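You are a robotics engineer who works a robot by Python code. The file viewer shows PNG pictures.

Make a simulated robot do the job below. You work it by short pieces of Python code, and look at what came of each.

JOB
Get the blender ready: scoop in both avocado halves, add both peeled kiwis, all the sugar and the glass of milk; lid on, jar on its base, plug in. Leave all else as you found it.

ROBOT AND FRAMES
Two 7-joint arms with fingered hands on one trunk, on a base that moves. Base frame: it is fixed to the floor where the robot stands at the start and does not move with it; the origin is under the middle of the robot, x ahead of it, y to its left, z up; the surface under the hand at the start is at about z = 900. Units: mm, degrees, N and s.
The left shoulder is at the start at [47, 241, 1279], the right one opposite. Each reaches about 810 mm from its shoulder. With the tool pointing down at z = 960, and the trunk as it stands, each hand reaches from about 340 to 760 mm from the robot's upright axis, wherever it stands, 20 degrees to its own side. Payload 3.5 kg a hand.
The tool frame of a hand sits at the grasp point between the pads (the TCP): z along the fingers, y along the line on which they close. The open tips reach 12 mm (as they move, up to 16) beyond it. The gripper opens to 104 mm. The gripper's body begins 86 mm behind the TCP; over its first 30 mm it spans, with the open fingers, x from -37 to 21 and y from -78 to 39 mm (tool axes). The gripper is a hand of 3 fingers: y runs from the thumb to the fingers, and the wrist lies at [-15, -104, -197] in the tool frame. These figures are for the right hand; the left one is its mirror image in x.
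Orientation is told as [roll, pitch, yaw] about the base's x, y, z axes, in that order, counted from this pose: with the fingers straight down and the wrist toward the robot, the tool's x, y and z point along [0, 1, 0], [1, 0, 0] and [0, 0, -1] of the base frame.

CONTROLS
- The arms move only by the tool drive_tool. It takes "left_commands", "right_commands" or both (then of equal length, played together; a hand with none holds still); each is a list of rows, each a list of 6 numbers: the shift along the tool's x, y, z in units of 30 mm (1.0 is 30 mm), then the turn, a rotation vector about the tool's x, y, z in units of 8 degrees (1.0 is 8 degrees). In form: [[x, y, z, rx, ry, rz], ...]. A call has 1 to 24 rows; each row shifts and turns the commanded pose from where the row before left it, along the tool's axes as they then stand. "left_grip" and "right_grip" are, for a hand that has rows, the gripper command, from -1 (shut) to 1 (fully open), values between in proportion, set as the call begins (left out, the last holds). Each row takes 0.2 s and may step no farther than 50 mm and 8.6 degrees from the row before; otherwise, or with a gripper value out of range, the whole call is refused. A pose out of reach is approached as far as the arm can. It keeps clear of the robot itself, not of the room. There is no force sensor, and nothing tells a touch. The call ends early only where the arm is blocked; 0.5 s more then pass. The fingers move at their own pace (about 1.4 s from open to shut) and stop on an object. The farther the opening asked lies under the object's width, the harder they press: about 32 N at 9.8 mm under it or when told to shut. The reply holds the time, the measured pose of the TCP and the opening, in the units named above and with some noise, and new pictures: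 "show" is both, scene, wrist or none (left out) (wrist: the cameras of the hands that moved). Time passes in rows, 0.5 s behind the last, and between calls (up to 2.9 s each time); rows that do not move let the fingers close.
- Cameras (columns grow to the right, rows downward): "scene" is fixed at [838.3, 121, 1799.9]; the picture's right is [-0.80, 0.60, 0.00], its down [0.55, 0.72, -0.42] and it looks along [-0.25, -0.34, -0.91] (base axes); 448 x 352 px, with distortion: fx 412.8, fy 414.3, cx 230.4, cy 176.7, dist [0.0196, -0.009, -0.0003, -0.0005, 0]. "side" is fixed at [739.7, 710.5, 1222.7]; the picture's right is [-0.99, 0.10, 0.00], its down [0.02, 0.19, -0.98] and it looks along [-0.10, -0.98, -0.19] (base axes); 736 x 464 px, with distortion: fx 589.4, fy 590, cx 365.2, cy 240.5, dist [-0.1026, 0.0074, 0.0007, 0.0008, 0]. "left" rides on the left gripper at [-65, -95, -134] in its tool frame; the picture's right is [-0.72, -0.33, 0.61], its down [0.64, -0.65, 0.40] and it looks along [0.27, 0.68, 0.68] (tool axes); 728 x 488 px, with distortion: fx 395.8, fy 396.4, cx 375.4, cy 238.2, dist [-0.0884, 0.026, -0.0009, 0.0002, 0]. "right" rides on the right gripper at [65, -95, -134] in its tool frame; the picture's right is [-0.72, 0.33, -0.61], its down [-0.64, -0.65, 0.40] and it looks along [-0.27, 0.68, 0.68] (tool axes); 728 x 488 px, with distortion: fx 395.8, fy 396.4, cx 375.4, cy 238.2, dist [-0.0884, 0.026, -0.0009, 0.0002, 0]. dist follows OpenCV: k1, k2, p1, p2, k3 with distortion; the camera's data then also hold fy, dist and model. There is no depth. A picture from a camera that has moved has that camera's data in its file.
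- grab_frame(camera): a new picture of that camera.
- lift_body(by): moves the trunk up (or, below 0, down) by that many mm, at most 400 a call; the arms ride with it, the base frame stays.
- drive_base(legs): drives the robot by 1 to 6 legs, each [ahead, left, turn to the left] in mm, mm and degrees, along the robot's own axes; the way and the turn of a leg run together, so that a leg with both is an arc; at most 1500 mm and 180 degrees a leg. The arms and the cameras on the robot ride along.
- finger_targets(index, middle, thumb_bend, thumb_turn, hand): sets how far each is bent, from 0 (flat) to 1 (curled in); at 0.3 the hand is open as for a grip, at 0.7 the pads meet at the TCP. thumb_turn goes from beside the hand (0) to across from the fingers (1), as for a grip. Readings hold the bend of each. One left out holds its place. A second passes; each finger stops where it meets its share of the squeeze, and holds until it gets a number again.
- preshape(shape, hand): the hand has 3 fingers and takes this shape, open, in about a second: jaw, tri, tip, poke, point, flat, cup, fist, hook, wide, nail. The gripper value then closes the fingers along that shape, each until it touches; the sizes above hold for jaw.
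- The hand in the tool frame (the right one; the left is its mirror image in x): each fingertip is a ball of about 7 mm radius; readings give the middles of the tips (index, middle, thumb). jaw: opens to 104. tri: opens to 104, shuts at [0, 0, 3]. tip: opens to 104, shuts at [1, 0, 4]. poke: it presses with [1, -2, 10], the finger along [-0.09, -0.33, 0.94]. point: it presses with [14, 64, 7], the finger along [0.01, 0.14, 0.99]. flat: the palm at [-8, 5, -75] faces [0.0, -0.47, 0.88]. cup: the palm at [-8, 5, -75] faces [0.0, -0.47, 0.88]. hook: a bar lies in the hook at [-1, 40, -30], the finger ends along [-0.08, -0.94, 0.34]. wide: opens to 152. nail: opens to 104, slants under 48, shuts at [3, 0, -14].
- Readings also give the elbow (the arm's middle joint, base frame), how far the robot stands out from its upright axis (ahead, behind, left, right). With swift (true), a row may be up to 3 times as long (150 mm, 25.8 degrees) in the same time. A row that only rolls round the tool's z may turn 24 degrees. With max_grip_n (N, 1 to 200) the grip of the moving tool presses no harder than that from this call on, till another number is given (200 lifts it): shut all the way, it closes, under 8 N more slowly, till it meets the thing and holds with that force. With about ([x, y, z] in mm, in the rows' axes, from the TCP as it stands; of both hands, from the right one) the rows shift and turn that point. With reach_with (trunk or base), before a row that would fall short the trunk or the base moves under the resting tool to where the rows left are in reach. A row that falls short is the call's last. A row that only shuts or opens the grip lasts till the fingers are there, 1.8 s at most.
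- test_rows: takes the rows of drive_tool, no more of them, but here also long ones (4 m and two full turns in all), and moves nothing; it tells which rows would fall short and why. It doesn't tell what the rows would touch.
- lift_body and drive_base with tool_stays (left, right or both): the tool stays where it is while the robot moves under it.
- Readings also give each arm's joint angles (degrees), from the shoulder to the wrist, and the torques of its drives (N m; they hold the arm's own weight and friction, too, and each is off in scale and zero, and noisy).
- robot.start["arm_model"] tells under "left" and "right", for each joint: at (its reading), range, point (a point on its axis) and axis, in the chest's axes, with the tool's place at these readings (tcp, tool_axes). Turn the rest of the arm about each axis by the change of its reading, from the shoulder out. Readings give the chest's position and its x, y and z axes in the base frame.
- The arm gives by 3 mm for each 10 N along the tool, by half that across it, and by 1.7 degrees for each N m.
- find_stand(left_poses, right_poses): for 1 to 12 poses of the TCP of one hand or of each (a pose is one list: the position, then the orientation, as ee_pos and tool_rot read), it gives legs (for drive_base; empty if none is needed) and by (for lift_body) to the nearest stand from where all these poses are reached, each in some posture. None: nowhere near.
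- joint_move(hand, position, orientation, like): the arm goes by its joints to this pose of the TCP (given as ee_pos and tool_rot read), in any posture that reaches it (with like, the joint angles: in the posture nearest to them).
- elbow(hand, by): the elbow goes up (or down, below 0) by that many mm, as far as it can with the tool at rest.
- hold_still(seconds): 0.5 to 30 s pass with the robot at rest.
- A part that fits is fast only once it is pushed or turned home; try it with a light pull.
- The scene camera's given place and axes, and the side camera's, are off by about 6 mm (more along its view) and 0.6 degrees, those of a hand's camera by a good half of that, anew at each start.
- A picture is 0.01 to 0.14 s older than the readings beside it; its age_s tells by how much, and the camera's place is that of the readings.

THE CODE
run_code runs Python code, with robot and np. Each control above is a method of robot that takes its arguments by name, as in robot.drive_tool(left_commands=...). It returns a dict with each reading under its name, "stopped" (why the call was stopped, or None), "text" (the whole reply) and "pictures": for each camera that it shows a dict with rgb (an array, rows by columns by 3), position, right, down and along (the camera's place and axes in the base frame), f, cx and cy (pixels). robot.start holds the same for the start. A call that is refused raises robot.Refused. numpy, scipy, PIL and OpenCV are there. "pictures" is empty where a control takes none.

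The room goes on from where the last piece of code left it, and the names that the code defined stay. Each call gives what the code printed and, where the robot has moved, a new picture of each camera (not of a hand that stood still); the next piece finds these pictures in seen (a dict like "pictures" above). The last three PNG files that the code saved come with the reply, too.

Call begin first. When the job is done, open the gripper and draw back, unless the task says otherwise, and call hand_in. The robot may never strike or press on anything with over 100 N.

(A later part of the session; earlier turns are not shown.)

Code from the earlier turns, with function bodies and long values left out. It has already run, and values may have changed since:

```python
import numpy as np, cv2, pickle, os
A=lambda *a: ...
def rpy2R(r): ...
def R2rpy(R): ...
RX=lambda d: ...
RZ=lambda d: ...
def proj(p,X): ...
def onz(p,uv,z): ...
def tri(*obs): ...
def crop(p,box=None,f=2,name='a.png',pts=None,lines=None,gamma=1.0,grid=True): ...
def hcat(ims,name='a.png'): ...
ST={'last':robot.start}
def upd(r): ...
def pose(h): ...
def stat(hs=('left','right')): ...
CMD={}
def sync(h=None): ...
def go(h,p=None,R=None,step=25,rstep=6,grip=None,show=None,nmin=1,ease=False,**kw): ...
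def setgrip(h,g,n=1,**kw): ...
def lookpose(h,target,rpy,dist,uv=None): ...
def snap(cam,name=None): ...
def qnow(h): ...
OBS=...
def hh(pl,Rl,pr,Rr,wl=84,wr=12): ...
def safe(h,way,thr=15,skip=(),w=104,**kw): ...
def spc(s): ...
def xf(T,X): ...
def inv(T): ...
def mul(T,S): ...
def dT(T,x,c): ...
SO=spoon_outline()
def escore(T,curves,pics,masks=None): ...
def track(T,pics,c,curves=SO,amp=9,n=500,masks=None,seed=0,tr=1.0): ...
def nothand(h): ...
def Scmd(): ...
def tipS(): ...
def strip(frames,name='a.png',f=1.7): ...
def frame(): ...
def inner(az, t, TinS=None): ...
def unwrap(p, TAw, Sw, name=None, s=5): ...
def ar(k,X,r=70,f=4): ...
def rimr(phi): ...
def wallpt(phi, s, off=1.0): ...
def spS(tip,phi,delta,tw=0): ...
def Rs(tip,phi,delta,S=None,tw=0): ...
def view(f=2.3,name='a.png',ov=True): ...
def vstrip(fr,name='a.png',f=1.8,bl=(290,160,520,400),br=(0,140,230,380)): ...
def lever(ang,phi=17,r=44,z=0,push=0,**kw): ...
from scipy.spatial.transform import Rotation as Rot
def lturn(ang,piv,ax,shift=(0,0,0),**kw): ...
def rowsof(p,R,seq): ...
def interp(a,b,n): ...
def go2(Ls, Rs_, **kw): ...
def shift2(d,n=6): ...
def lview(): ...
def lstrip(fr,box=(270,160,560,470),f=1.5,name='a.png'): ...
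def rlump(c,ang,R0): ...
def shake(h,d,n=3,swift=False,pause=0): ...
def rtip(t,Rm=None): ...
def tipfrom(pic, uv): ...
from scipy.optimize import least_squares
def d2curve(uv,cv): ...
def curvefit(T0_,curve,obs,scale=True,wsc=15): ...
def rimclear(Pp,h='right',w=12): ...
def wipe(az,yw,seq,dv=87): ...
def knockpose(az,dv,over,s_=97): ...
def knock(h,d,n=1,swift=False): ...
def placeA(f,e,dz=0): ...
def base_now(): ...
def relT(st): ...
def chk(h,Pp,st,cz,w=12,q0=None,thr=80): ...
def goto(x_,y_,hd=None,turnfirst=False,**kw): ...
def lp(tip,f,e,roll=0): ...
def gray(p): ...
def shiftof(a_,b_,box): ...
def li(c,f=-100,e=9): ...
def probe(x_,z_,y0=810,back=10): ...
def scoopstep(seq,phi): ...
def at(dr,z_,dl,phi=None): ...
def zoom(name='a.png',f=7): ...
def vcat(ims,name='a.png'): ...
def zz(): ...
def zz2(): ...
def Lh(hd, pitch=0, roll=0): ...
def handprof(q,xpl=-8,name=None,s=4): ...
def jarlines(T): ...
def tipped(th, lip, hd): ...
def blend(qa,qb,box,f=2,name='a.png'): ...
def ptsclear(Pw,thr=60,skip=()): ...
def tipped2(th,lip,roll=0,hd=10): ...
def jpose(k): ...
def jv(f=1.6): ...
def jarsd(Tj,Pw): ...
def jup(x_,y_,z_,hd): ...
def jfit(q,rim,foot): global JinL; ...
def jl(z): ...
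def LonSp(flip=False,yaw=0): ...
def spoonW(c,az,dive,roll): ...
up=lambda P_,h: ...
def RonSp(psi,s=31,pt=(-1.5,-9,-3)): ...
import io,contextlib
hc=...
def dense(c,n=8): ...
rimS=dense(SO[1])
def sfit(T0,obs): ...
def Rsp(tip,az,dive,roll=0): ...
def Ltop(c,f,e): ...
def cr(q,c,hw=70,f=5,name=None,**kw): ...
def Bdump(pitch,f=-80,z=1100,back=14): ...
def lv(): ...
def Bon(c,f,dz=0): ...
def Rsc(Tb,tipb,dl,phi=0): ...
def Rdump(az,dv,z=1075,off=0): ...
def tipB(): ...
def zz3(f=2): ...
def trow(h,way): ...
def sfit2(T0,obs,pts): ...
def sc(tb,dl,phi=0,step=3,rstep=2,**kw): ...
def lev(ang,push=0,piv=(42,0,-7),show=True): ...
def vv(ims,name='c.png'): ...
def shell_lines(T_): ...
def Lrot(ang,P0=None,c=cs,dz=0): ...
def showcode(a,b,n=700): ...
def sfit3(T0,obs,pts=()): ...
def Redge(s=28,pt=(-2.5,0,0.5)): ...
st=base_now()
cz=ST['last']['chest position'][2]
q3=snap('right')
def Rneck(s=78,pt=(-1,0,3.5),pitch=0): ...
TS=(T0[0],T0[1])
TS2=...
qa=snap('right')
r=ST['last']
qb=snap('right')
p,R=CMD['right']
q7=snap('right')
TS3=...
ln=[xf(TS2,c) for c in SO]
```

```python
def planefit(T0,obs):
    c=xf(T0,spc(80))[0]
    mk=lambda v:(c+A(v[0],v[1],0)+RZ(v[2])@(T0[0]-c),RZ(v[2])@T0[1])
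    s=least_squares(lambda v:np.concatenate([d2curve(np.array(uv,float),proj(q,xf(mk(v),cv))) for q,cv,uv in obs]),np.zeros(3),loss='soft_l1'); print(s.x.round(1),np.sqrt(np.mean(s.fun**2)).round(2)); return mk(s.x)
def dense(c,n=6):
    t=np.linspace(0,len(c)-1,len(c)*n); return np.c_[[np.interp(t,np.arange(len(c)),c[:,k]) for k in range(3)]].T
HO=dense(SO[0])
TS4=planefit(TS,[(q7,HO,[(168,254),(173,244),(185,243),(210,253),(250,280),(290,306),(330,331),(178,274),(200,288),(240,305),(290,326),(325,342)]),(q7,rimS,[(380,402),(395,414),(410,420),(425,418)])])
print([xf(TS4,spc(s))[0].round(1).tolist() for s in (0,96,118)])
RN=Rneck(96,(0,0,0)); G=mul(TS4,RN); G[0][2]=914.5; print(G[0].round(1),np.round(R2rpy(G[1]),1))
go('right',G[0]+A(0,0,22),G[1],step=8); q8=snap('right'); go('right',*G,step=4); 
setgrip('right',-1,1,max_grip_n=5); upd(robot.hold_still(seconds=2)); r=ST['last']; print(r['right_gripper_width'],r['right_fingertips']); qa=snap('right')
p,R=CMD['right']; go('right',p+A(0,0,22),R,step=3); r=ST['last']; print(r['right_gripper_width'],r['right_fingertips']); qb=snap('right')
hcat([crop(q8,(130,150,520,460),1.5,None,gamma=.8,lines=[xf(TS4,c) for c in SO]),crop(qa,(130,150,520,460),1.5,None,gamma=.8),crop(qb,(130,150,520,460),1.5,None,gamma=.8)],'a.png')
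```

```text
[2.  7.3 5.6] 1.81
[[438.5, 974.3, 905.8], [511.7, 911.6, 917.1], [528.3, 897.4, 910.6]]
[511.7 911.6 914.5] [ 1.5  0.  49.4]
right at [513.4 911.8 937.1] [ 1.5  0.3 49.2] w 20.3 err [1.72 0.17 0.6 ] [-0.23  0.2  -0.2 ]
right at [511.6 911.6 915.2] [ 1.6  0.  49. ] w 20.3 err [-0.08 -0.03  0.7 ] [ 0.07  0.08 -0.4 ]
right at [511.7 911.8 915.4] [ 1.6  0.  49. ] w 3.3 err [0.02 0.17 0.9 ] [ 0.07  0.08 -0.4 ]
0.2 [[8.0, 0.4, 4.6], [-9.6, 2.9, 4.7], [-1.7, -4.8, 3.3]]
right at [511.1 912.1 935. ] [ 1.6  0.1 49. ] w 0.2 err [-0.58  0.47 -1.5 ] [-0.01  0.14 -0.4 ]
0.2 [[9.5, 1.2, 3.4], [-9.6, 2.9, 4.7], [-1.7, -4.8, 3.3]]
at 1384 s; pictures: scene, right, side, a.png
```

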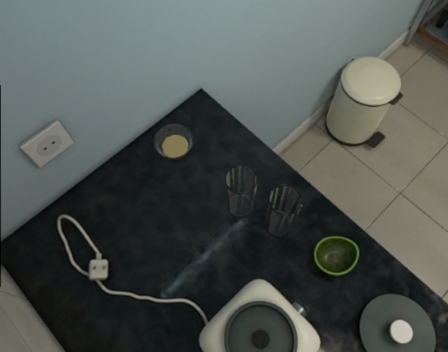

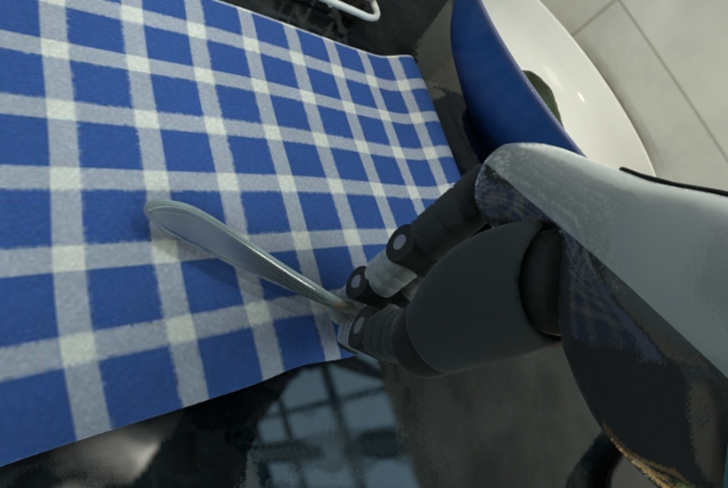

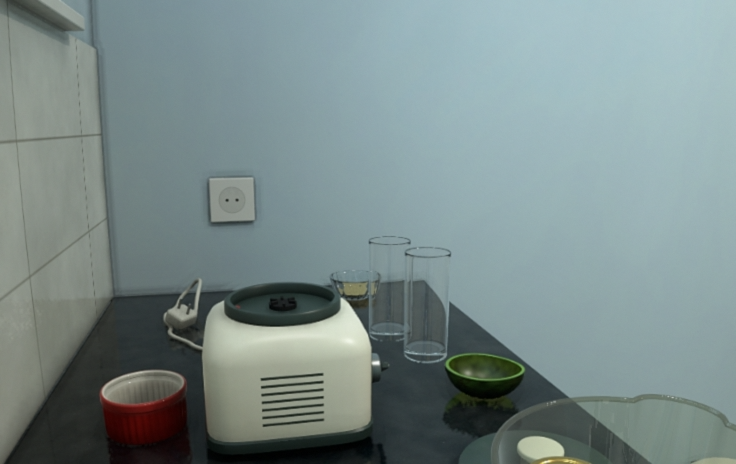

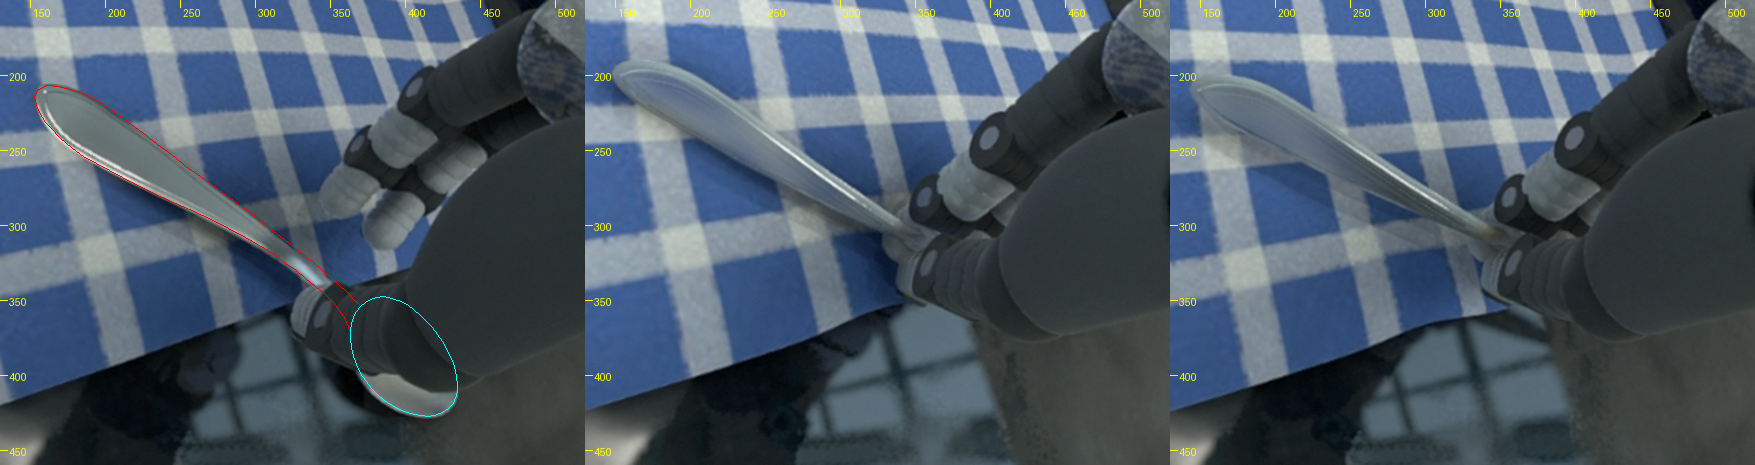

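```python
stat()
pl=lookpose('left',A(515,905,925),[-35,-10,0],290,(520,300)); print(pl[0].round(),chk('left',pl,st,cz,w=20,q0=qnow('left')),hh(*pl,*pose('right')),trow('left',[pl]))
safe('left',[pl],thr=20,w=20,step=20); ql=snap('left'); qr=snap('right')
cr(ql,A(505,915,925),150,4).save('a.png')
```

```text
left [467.6, 1186.1, 1200.3] [-59.3, -39.6, 24.8] w 19.8 q [21.3, 100.5, -48.0, 125.4, 103.2, 36.3, 22.2] elb [51.0, 1392.7, 1344.3]
right [511.1, 912.1, 935.0] [1.6, 0.1, 49.0] w 0.2 q [71.8, 10.7, -91.6, 74.5, 57.9, -44.0, 23.8] elb [324.8, 583.1, 1196.4]
t 1384.3 base [1.3, 851.1, -0.1] chest [23.8, 850.2, 1307.2]
[ 471. 1007. 1001.] ([103, 53, -139, 119, 162, 31, -26], 0.2, {}) (38, 'hand8', 'hand5') every row is in reach
left fingertips at the last pose, as now bent (base frame): [[487.0, 997.0, 1006.0], [489.0, 1011.0, 996.0], [453.0, 1005.0, 996.0]]
left at [ 472.  1005.6 1000.7] [-35.2 -10.    0. ] w 19.8 err [ 0.69 -1.37 -0.5 ] [-0.2  -0.   -0.03]
at 1388 s; pictures: scene, left, side, a.png
```

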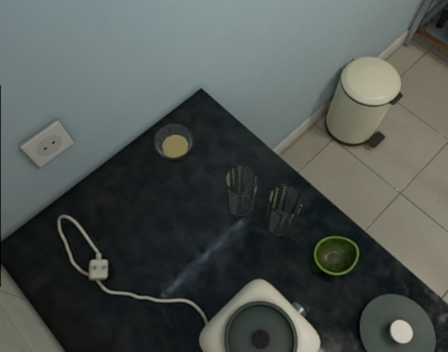

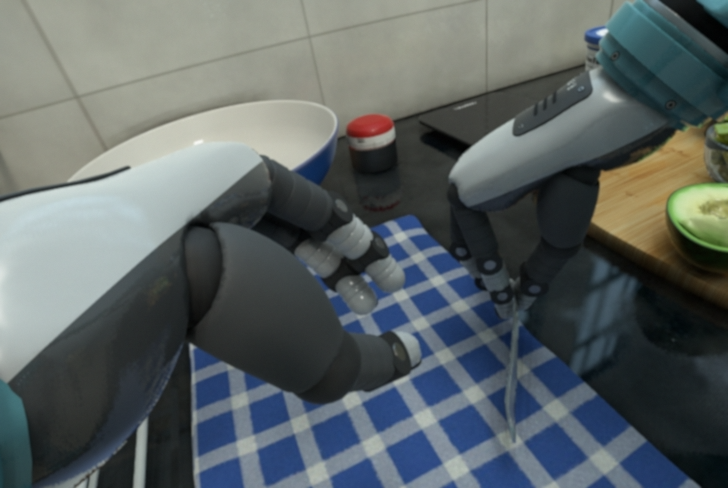

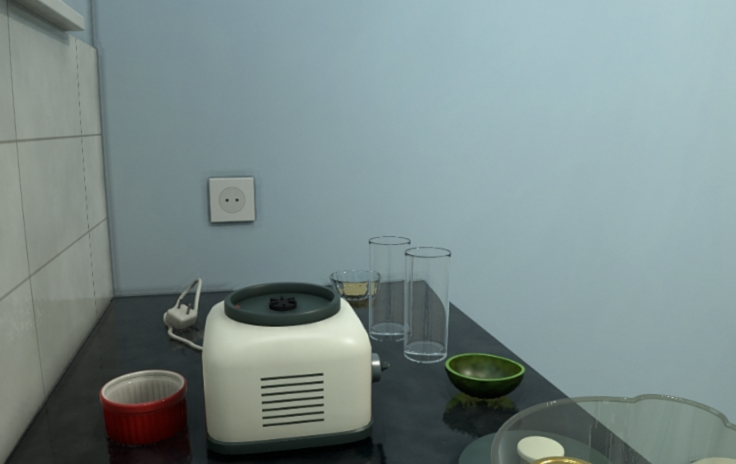

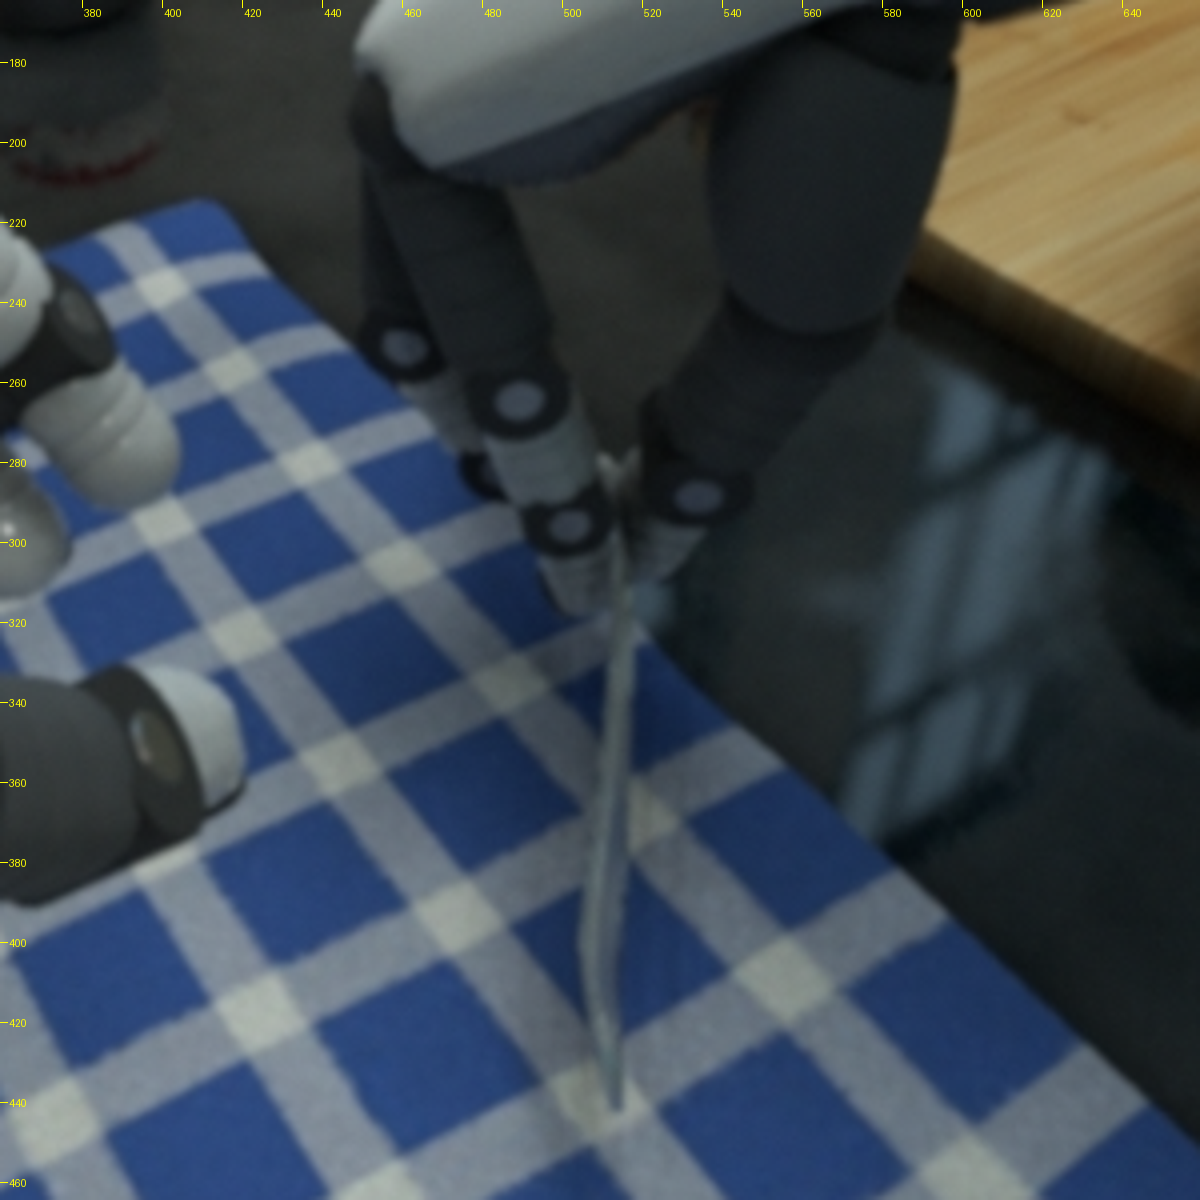

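```python
T0=mul(qr['tool'],inv(Rneck(96,(0,0,-2)))); best=None
for ro in (60,75,90,-75):
    Tg=dT(T0,A(0,0,0,0,0,0),spc(96)); Tg=(Tg[0],Tg[1]); Rn=Tg[1]@RX(ro); Tg=(xf(T0,spc(96))[0]-Rn@spc(96),Rn)
    with contextlib.redirect_stdout(io.StringIO()):
        Tt=track(Tg,[qr,ql],spc(96),amp=7,n=250,tr=1.5,masks=[nothand('right'),nothand('left')])
    s=escore(Tt,SO,[qr,ql],[nothand('right'),nothand('left')]); print(ro,round(s,2),(qr['tool'][1].T@Tt[1]).T.round(2).tolist())
    if best is None or s>best[0]: best=(s,Tt)
Tt=best[1]; ln=[xf(Tt,c) for c in SO]; print(xf(Tt,spc(0)).round(),xf(Tt,A(168,0,7.7)).round())
hcat([crop(qr,(130,150,520,460),2,None,gamma=.8,lines=ln),crop(ql,(440,230,600,460),2.7,None,gamma=.8,lines=ln)],'a.png')
```

```text
60 3.05 [[-0.99, -0.05, 0.11], [-0.12, 0.43, -0.9], [-0.01, -0.9, -0.43]]
75 3.12 [[-0.99, 0.14, -0.05], [0.09, 0.29, -0.95], [-0.12, -0.95, -0.3]]
90 3.17 [[-0.98, 0.14, -0.15], [0.15, -0.05, -0.99], [-0.15, -0.99, 0.03]]
-75 3.54 [[-0.99, -0.01, 0.11], [0.11, 0.23, 0.97], [-0.04, 0.97, -0.23]]
[[433. 963. 950.]] [[562. 857. 928.]]
at 1388 s; pictures: a.png
```

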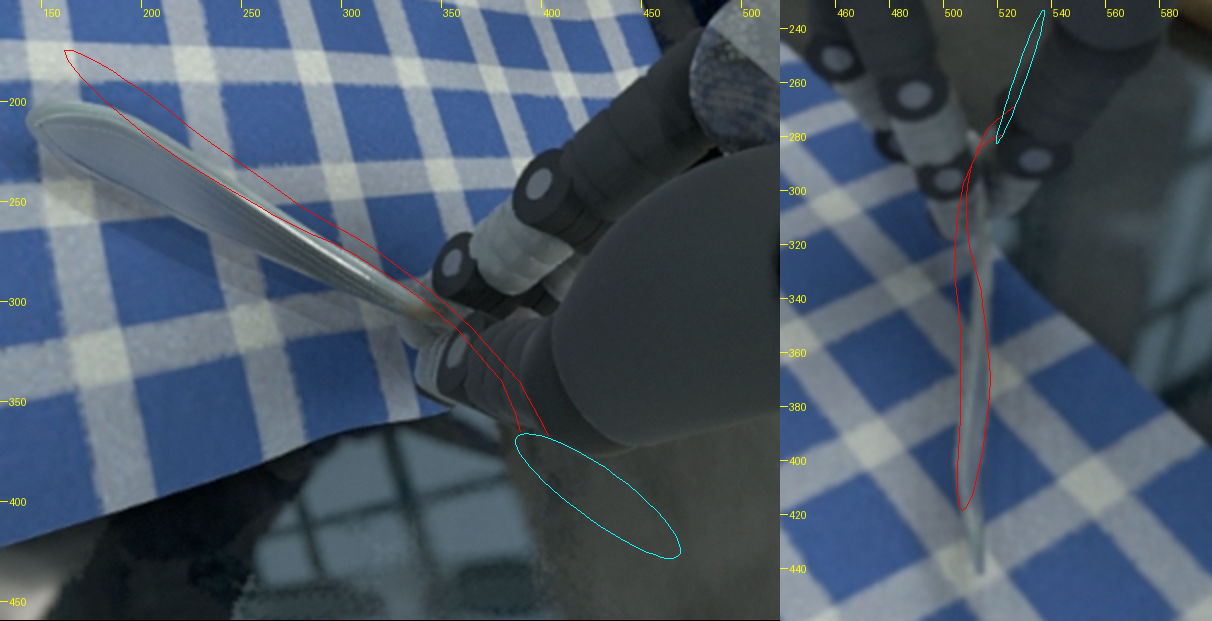

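```python
Rn=np.c_[A(-1,0,0),A(0,0,-1),A(0,-1,0)]; print(np.linalg.det(Rn)); SinR=(A(0,-1,0)-Rn@spc(96),Rn)
def Rlay(neck,az,tilt):
    R=RZ(az)@RX(tilt); return mul((A(neck)-R@spc(96),R),inv(SinR))
for z in (960,922):
    P_=Rlay((495,838,z),10,60); print(P_[0].round(),np.round(R2rpy(P_[1])),chk('right',P_,st,cz,w=7,q0=qnow('right')))
pl=lookpose('left',A(500,838,945),[-60,-15,0],270,(520,300)); print(pl[0].round(),chk('left',pl,st,cz,w=20,q0=qnow('left')),hh(*pl,*Rlay((495,838,960),10,60)),hh(*pl,*pose('right')))
way=[(CMD['right'][0]+A(0,0,20),CMD['right'][1]),Rlay((500,860,965),-10,80),Rlay((495,838,960),10,60)]
print(trow('right',way))
```

```text
1.0
[495. 839. 960.] [ -0.  30. 100.] ([83, 1, -98, 58, 89, -72, -43], 0.0, {'counter': (37, 'hand8'), 'avoB': (32, 'hand11')})
[495. 839. 922.] [ -0.  30. 100.] ([79, -1, -99, 53, 88, -69, -45], 0.1, {'counter': (-1, 'hand8'), 'avoB': (31, 'hand11')})
[474. 951. 960.] ([52, 52, -93, 99, 91, 19, 28], 0.0, {'counter': (45, 'hand11')}) (29, 'hand8', 'hand6') (-14, 'hand8', 'hand6')
every row is in reach
right fingertips at the last pose, as now bent (base frame): [[486.0, 837.0, 955.0], [504.0, 842.0, 954.0], [497.0, 834.0, 959.0]]
at 1388 s; pictures: scene, side
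```

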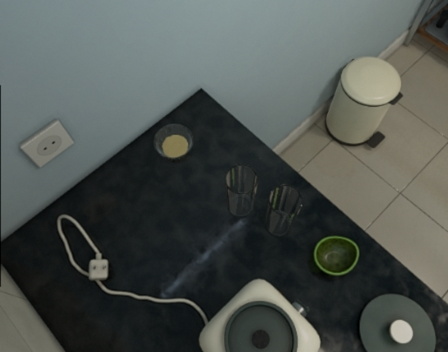

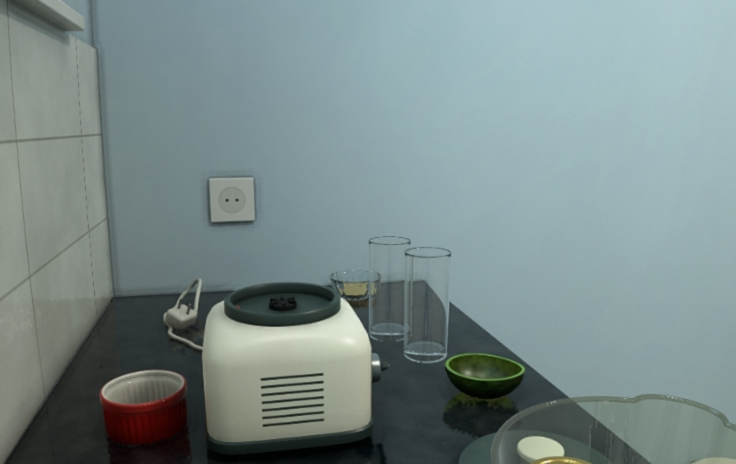

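```python
p,R=CMD['left']; safe('left',[(p+A(0,60,20),R)],thr=15,w=20,step=20)
safe('right',way,thr=10,w=7,step=8,rstep=4,ease=True)
pl=lookpose('left',A(500,838,945),[-60,-15,0],310,(520,300)); print(hh(*pl,*pose('right')))
safe('left',[pl],thr=15,w=20,step=15); ql=snap('left'); qr=snap('right')
Tt=mul(qr['tool'],SinR); ln=[xf(Tt,c) for c in SO]
hcat([crop(qr,(100,150,520,460),1.8,None,gamma=.8,lines=ln),crop(ql,(380,170,700,400),2.4,None,gamma=.8,lines=ln)],'a.png')
```

```text
left at [ 471.2 1066.2 1021.3] [-35.1 -10.   -0.1] w 19.8 err [-0.11 -0.77  0.1 ] [-0.1   0.   -0.12]
right at [495.9 839.3 960.5] [  0.2  30.4 100.3] w 0.2 err [1.05 0.45 1.  ] [-0.42  0.1   0.2 ]
(45, 'hand8', 'hand5')
!! off [ 4.29  5.31 26.9 ] [ 3.    0.34 -1.41]
hape: tri
right_bend: [0.7, 0.71, 0.7, 1.0]
right_fingertips: [[9.5, 1.2, 3.4], [-9.6, 2.9, 4.7], [-1.7, -4.8, 3.3]]
right_joint angles: [80.8, 0.3, -94.6, 56.1, 86.8, -74.4, -44.0]
right_joint torques: [15.41, -0.7, 3.96, 0.78, 0.18, -0.02, 0.04]
right_elbow: [336.9, 635.4, 1238.0]
left joints allow a turn about the tool's z of: [310.0, 0.0]
trunk travel left (down, up): [-402.0, 352.0]
robot x, y, heading: [1.4, 851.0, -0.1]
stands out: [556.0, 240.0, 560.0, 296.0]
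chest position: [21.9, 847.2, 1308.0]
chest axes: [[0.9983, 0.0004, -0.0589], [-0.0003, 1.0, 0.0018], [0.0589, -0.0018, 0.9983]]
at 1398 s; pictures: scene, right, left, side, a.png
```

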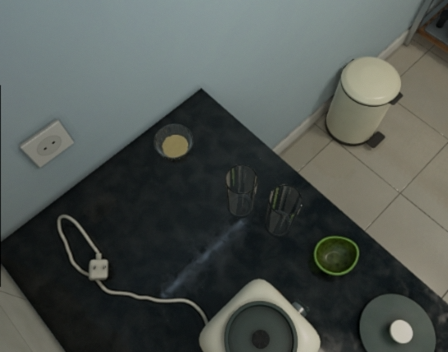

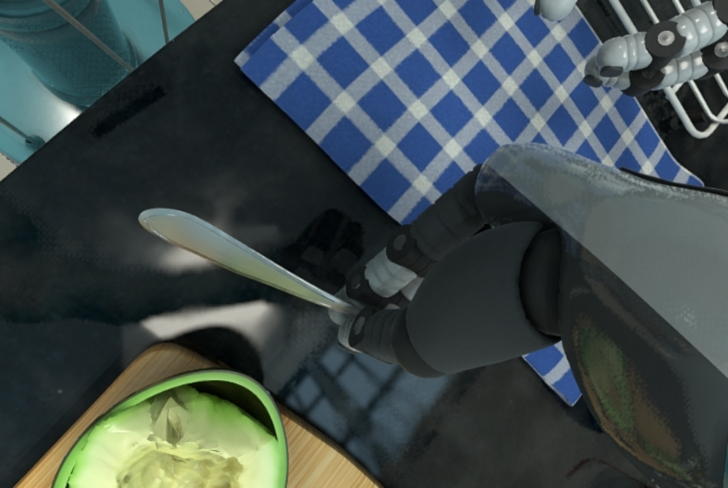

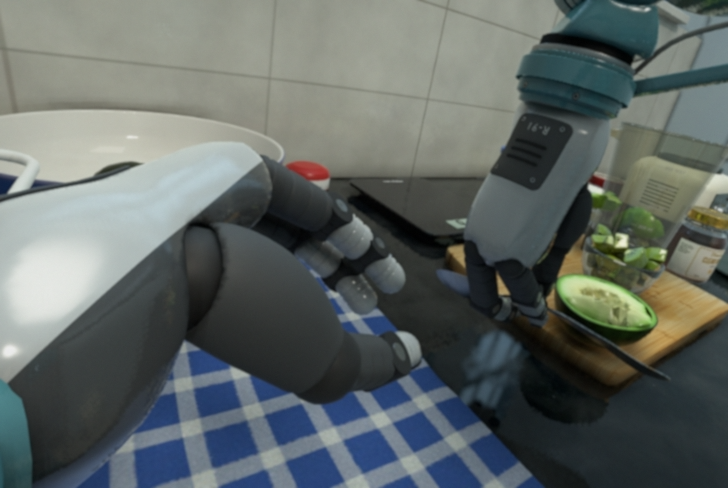

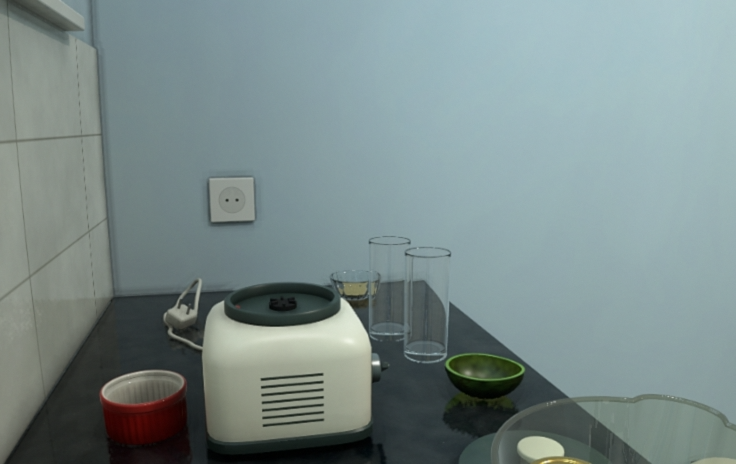

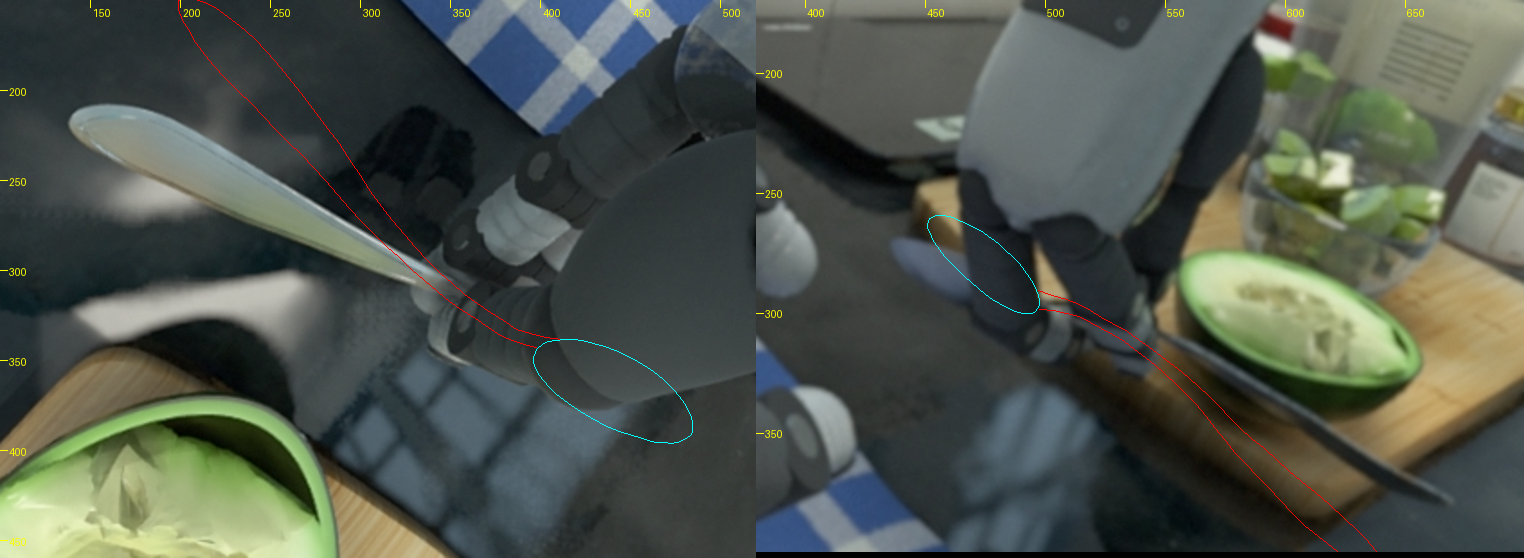

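```python
print(ST['last']['stopped']); print(ST['last']['text'][:900]); sync('left')
tail,r1=tri((qr,(139,218)),(ql,(669,379))); print(tail.round(1),r1)
obs=[(qr,HO,[(139,218),(148,209),(170,208),(200,219),(250,248),(300,277),(150,230),(200,258),(260,284),(320,304)]),
     (ql,rimS,[(436,272),(445,269),(456,273),(443,283),(460,292)]),(ql,hc,[(555,314),(590,333),(620,353),(650,372)])]
T0=dT(Tt,A(0,0,0,0,0,0),spc(96)); c=xf(Tt,spc(96))[0]; Rr_=Rot.from_rotvec(qr['tool'][1][:,2]*np.radians(-16)).as_matrix()
for sg in (1,-1):
    Rr_=Rot.from_rotvec(qr['tool'][1][:,2]*np.radians(16*sg)).as_matrix(); T0=(c+Rr_@(Tt[0]-c),Rr_@Tt[1]); print(sg,np.linalg.norm(xf(T0,spc(0))[0]-tail))
    if np.linalg.norm(xf(T0,spc(0))[0]-tail)<25: Tf=sfit3(T0,obs,[(qr,spc(0),(139,218)),(ql,spc(0),(669,379))])
ln=[xf(Tf,c) for c in SO]; print(Tf[1].round(2),[xf(Tf,spc(s))[0].round(1).tolist() for s in (0,96)],xf(Tf,rimS).min(0).round(1))
hcat([crop(qr,(100,150,520,460),1.8,None,gamma=.8,lines=ln),crop(ql,(380,170,700,400),2.4,None,gamma=.8,lines=ln)],'a.png')
```

```text
None
clock: 1398.1
left_ee_pos: [456.2, 985.2, 1003.0]
left_tool_rot: [-56.9, -14.6, -2.2]
left_gripper_width: 19.8
left_shape: tri
left_bend: [0.62, 0.62, 0.62, 1.0]
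left_fingertips: [[-8.8, 16.4, 3.7], [8.8, 16.4, 4.6], [-0.9, -17.7, 2.8]]
left_joint angles: [47.6, 62.2, -81.4, 108.3, 91.8, 8.7, 25.6]
left_joint torques: [-4.13, 3.98, -5.45, -4.13, 0.21, -1.18, 0.12]
left_elbow: [162.1, 1344.0, 1190.3]
right_ee_pos: [494.2, 838.4, 958.9]
right_tool_rot: [0.1, 30.3, 100.1]
right_gripper_width: 0.2
right_shape: tri
right_bend: [0.7, 0.71, 0.7, 1.0]
right_fingertips: [[9.5, 1.2, 3.4], [-9.6, 2.9, 4.7], [-1.7, -4.8, 3.3]]
right_joint angles: [80.8, 0.3, -94.6, 56.1, 86.8, -74.4, -44.0]
right_joint torques: [15.41, -0.7, 3.96, 0.78, 0.18, -0.02, 0.04]
right_elbow: [336.9, 635.4, 1238.0]
left joints allow a turn about the tool's z of: [310.0, 0.0]
trunk travel left (down, up): [-402.0, 352.0]
rob
[407.  798.6 960.2] [1.0, 1.0]
1 60.35069117864001
-1 12.60488312240055
[  0.4  -0.3   1.7 -10.7 -11.6   8.8] 1.83
[[ 0.85 -0.33  0.4 ]
 [ 0.52  0.61 -0.6 ]
 [-0.05  0.72  0.69]] [[406.9, 799.6, 960.3], [494.3, 841.3, 965.5]] [509.4 852.3 946.5]
at 1398 s; pictures: a.png
```

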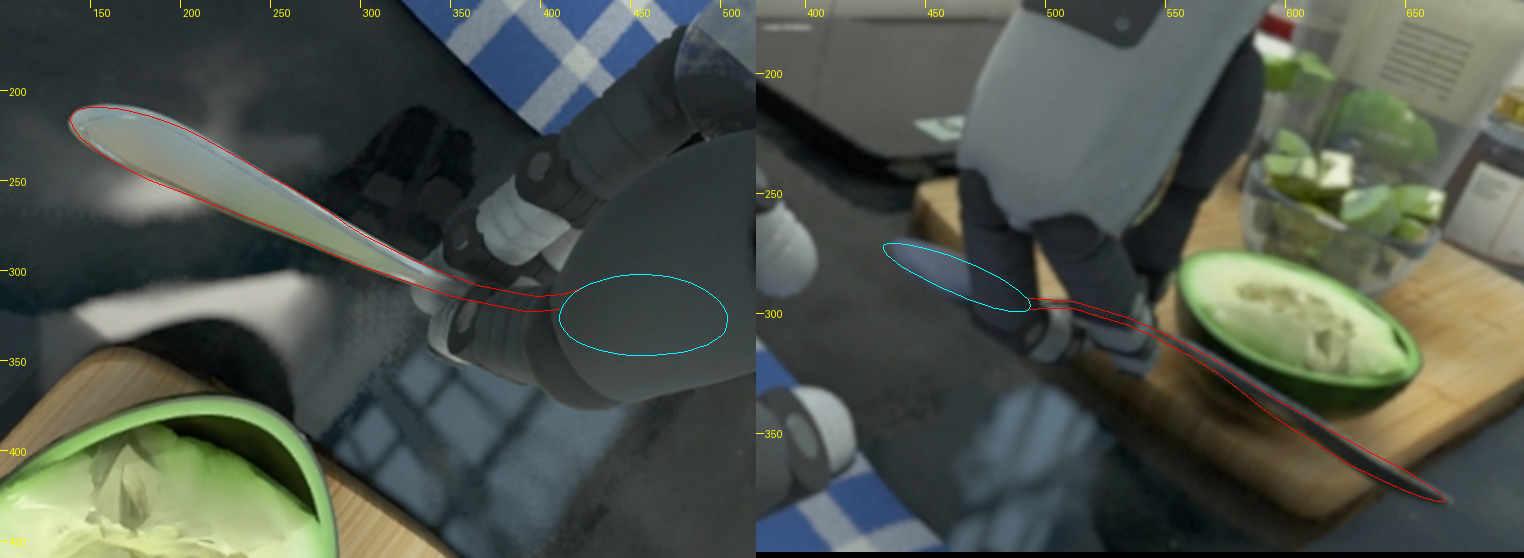

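```python
p,R=pose('left'); go('left',p+A(0,0,40),R,step=20); print(ST['last']['left_joint torques'])
go('left',p+A(0,-10,110),R,step=20); print(ST['last']['left_joint torques'])
qr9=snap('right')
for q,pts in ((q3,[(0,168),(133,132),(293,95),(310,44)]),):
    print(q['position'].round())
hcat([crop(q3,(0,0,480,260),1.6,None,gamma=.7),crop(qr9,(428,0,728,260),1.6,None,gamma=.7),crop(qr,(428,0,728,260),1.6,None,gamma=.7)],'a.png')
```

```text
!! off [ -5.4  -2.7 -27. ] [-2.52 -0.25  1.24]
_shape: tri
right_bend: [0.7, 0.71, 0.7, 1.0]
right_fingertips: [[9.5, 1.2, 3.4], [-9.6, 2.9, 4.7], [-1.7, -4.8, 3.3]]
right_joint angles: [81.0, 0.3, -94.6, 56.3, 86.9, -74.5, -43.9]
right_joint torques: [14.53, -0.89, 3.72, 0.33, 0.15, 0.03, 0.01]
right_elbow: [337.5, 637.5, 1238.8]
left joints allow a turn about the tool's z of: [0.0, 0.0]
trunk travel left (down, up): [-402.0, 352.0]
robot x, y, heading: [1.3, 851.1, -0.1]
stands out: [558.0, 240.0, 565.0, 294.0]
chest position: [24.1, 851.5, 1308.3]
chest axes: [[0.9981, 0.0005, -0.0608], [-0.0006, 1.0, -0.0001], [0.0608, 0.0001, 0.9981]]
[8.22, 4.05, 5.67, 2.31, -0.05, 0.73, -0.08]
left at [ 456.1  975.  1112.9] [-57.7 -14.7  -1.7] w 19.8 err [-0.1 -0.2 -0.1] [-0.78 -0.07  0.3 ]
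[8.31, 1.2, 5.9, 1.52, -0.26, 0.23, -0.03]
[ 379.  913. 1128.]
at 1400 s; pictures: scene, left, side, a.png
```

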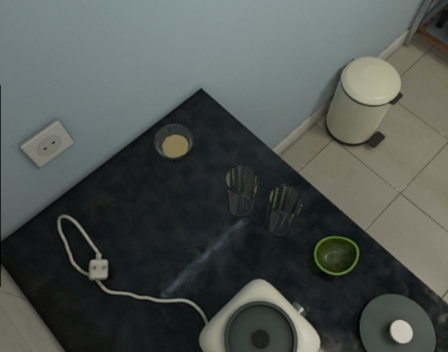

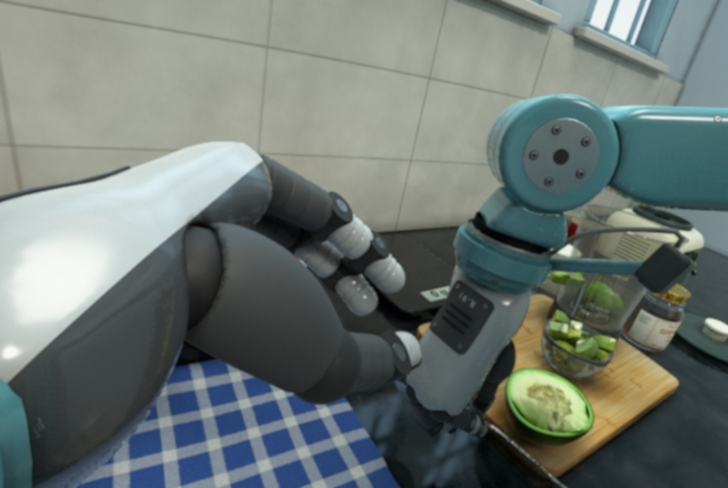

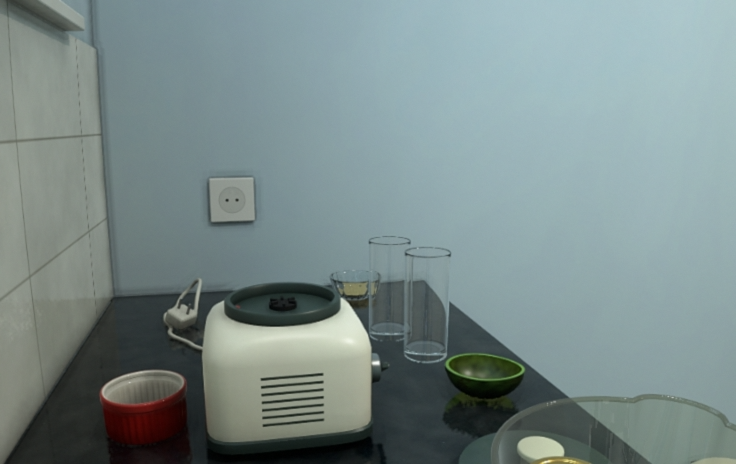

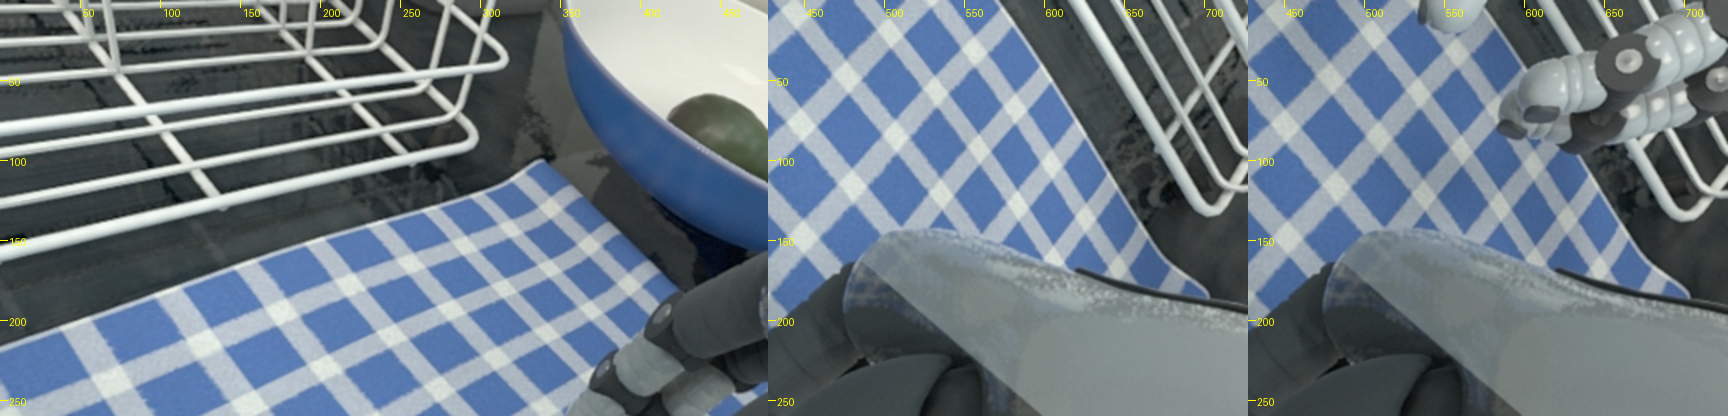

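```python
print('corner before',onz(q3,(295,85),910).round(),'after',onz(qr9,(704,133),910).round())
print('front edge before',onz(q3,(0,158),910).round(),onz(q3,(133,124),910).round(),'after',onz(qr9,(608,0),910).round(),onz(qr9,(676,92),910).round())
print(tri((q3,(295,85)),(qr9,(704,133))))
for z in (950,970,990): print(z,onz(q3,(314,38),z).round(),onz(q3,(0,82),z).round())
for i,x_ in enumerate(range(380,700,60)):
    OBS['rack%d'%i]=(x_,1235,70,1010)
OBS['bbowl']=(800,1120,135,990); OBS['timer']=(823,903,32,965)
```

```text
corner before [ 620. 1189.  910.] after [ 618. 1193.  910.]
front edge before [ 378. 1159.  910.] [ 460. 1169.  910.] after [ 467. 1160.  910.] [ 568. 1183.  910.]
(array([ 611.28, 1178.75,  917.97]), [0.1, 0.1])
950 [ 643. 1205.  950.] [ 392. 1175.  950.]
970 [ 613. 1172.  970.] [ 390. 1146.  970.]
990 [ 583. 1139.  990.] [ 389. 1116.  990.]
at 1400 s; pictures: none, as the robot has not moved
```

```python
for i,x_ in enumerate(range(380,700,60)): OBS['rack%d'%i]=(x_,1205+(x_-380)*0.12,70,1010)
SinR=mul(inv(qr['tool']),Tf)
p,R=CMD['right']; R2=RZ(-10)@R
go('right',A(497,829,935),R2,step=6,rstep=3); go('right',A(497,829,919.5),R2,step=3)
print(ST['last']['right_joint torques'],xf(mul(pose('right'),SinR),rimS).min(0).round(1))
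setgrip('right',6/52-1,2); setgrip('right',14/52-1,2); qa=snap('right')
go('right',A(497,829,923),R2,step=3); setgrip('right',24/52-1,1)
go('right',A(497,832,990),R2,step=6); qb=snap('right'); ql=snap('left')
hcat([crop(qa,(100,150,520,460),1.5,None,gamma=.8),crop(qb,(100,150,520,488),1.4,None,gamma=.8)],'a.png')
```

```text
right at [499.5 831.  934.7] [ 0.  30.1 90.1] w 0.2 err [ 2.5  2.  -0.3] [-0.1 -0.   0.1]
right at [498.  829.1 918.3] [ 0.1 30.1 90.2] w 0.2 err [ 1.   0.1 -1.2] [-0.1   0.09  0.15]
[14.86, -1.42, 3.55, 0.79, 0.1, 0.15, -0.01] [515.2 839.3 905.4]
right at [498.  829.2 918.4] [ 0.  30.1 90.2] w 4.3 err [ 1.   0.2 -1.1] [-0.1 -0.   0.2]
right at [497.9 829.3 918.4] [ 0.  30.1 90.2] w 11.0 err [ 0.9  0.3 -1.1] [-0.1 -0.   0.2]
right at [498.  828.8 922.9] [ 0.  30.1 90.2] w 11.0 err [ 1.  -0.2 -0.1] [-0.1 -0.   0.2]
right at [498.1 828.6 922.9] [ 0.  30.1 90.2] w 20.9 err [ 1.1 -0.4 -0.1] [-0.1 -0.   0.2]
right at [496.5 831.6 991.3] [ 0.  30.1 90.2] w 20.9 err [-0.5 -0.4  1.3] [-0.1 -0.   0.2]
at 1410 s; pictures: scene, right, side, a.png
```

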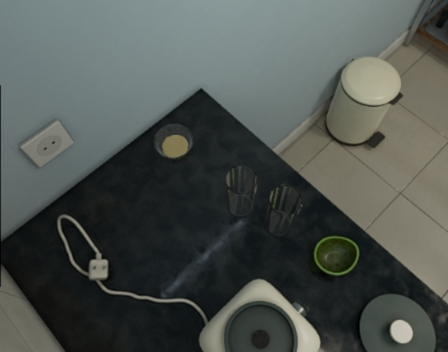

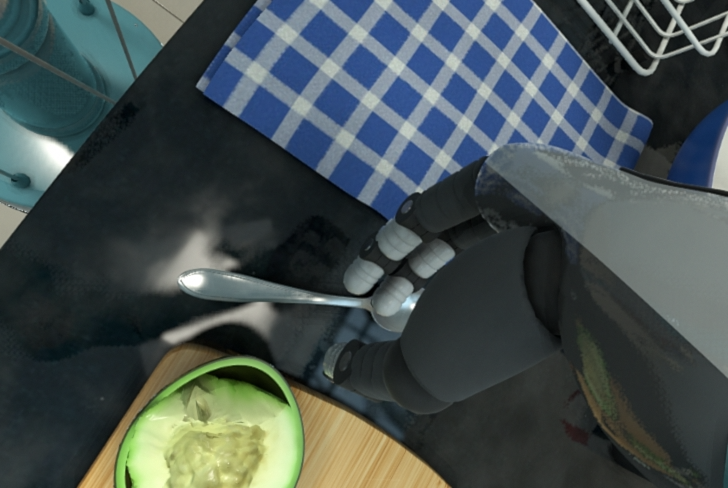

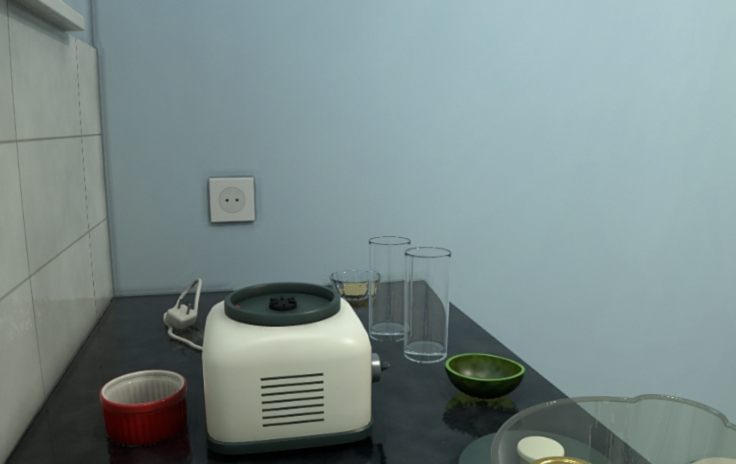

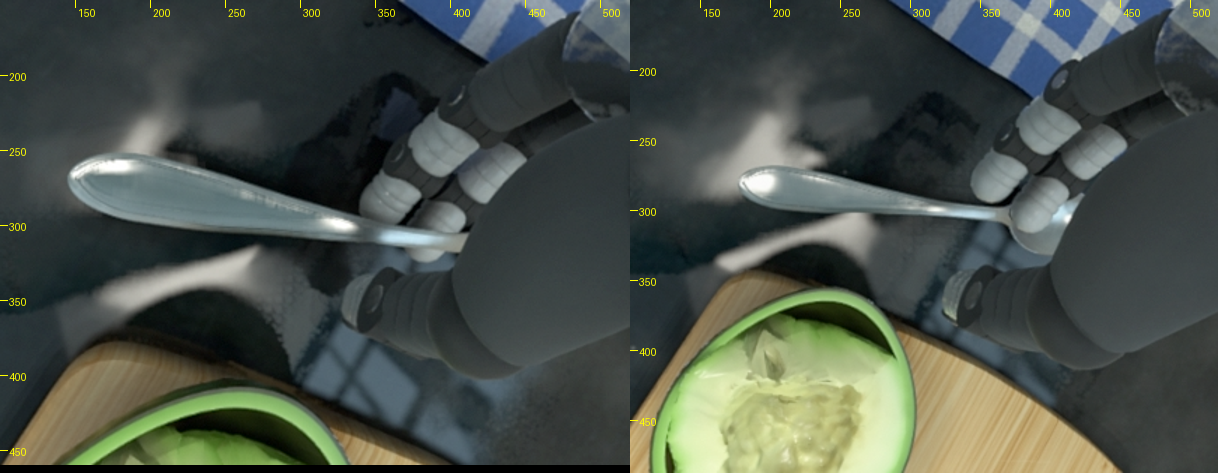

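```python
safe('right',[(A(480,780,1060),rpy2R([0,10,60])),lookpose('right',A(490,825,905),[-10,0,20],330,(170,230))],thr=15,w=24,step=20,rstep=6)
q1=snap('right'); tail=onz(qb,(178,281),901); nk=onz(qb,(371,304),908.7); print(tail.round(),nk.round(),np.linalg.norm(nk-tail))
az=np.degrees(np.arctan2(*(nk-tail)[[1,0]])); T0=(A(tail[0],tail[1],900),RZ(az)); print(az)
with contextlib.redirect_stdout(io.StringIO()):
    TS=track(T0,[q1,qb],spc(100),amp=1.0,n=300,tr=1.5,masks=[nothand('right')]*2)
print([xf(TS,spc(s))[0].round(1).tolist() for s in (0,96,118)],xf(TS,A(141,0,8.2)).round(1),TS[1].round(2))
cr(q1,A(490,825,905),130,4,lines=[xf(TS,c) for c in SO]).save('a.png')
```

```text
right at [ 461.4  738.5 1077.7] [-10.   -0.2  19.9] w 21.0 err [2.78 0.63 2.11] [ 0.07 -0.19 -0.1 ]
[427. 789. 901.] [528. 849. 909.] 117.0112617768835
30.961500660141432
[[426.9, 788.8, 897.9], [508.7, 838.2, 914.5], [527.9, 849.3, 909.3]] [[547.7 861.  909.2]] [[ 0.86 -0.51 -0.05]
 [ 0.51  0.86  0.03]
 [ 0.03 -0.05  1.  ]]
at 1413 s; pictures: scene, right, side, a.png
```

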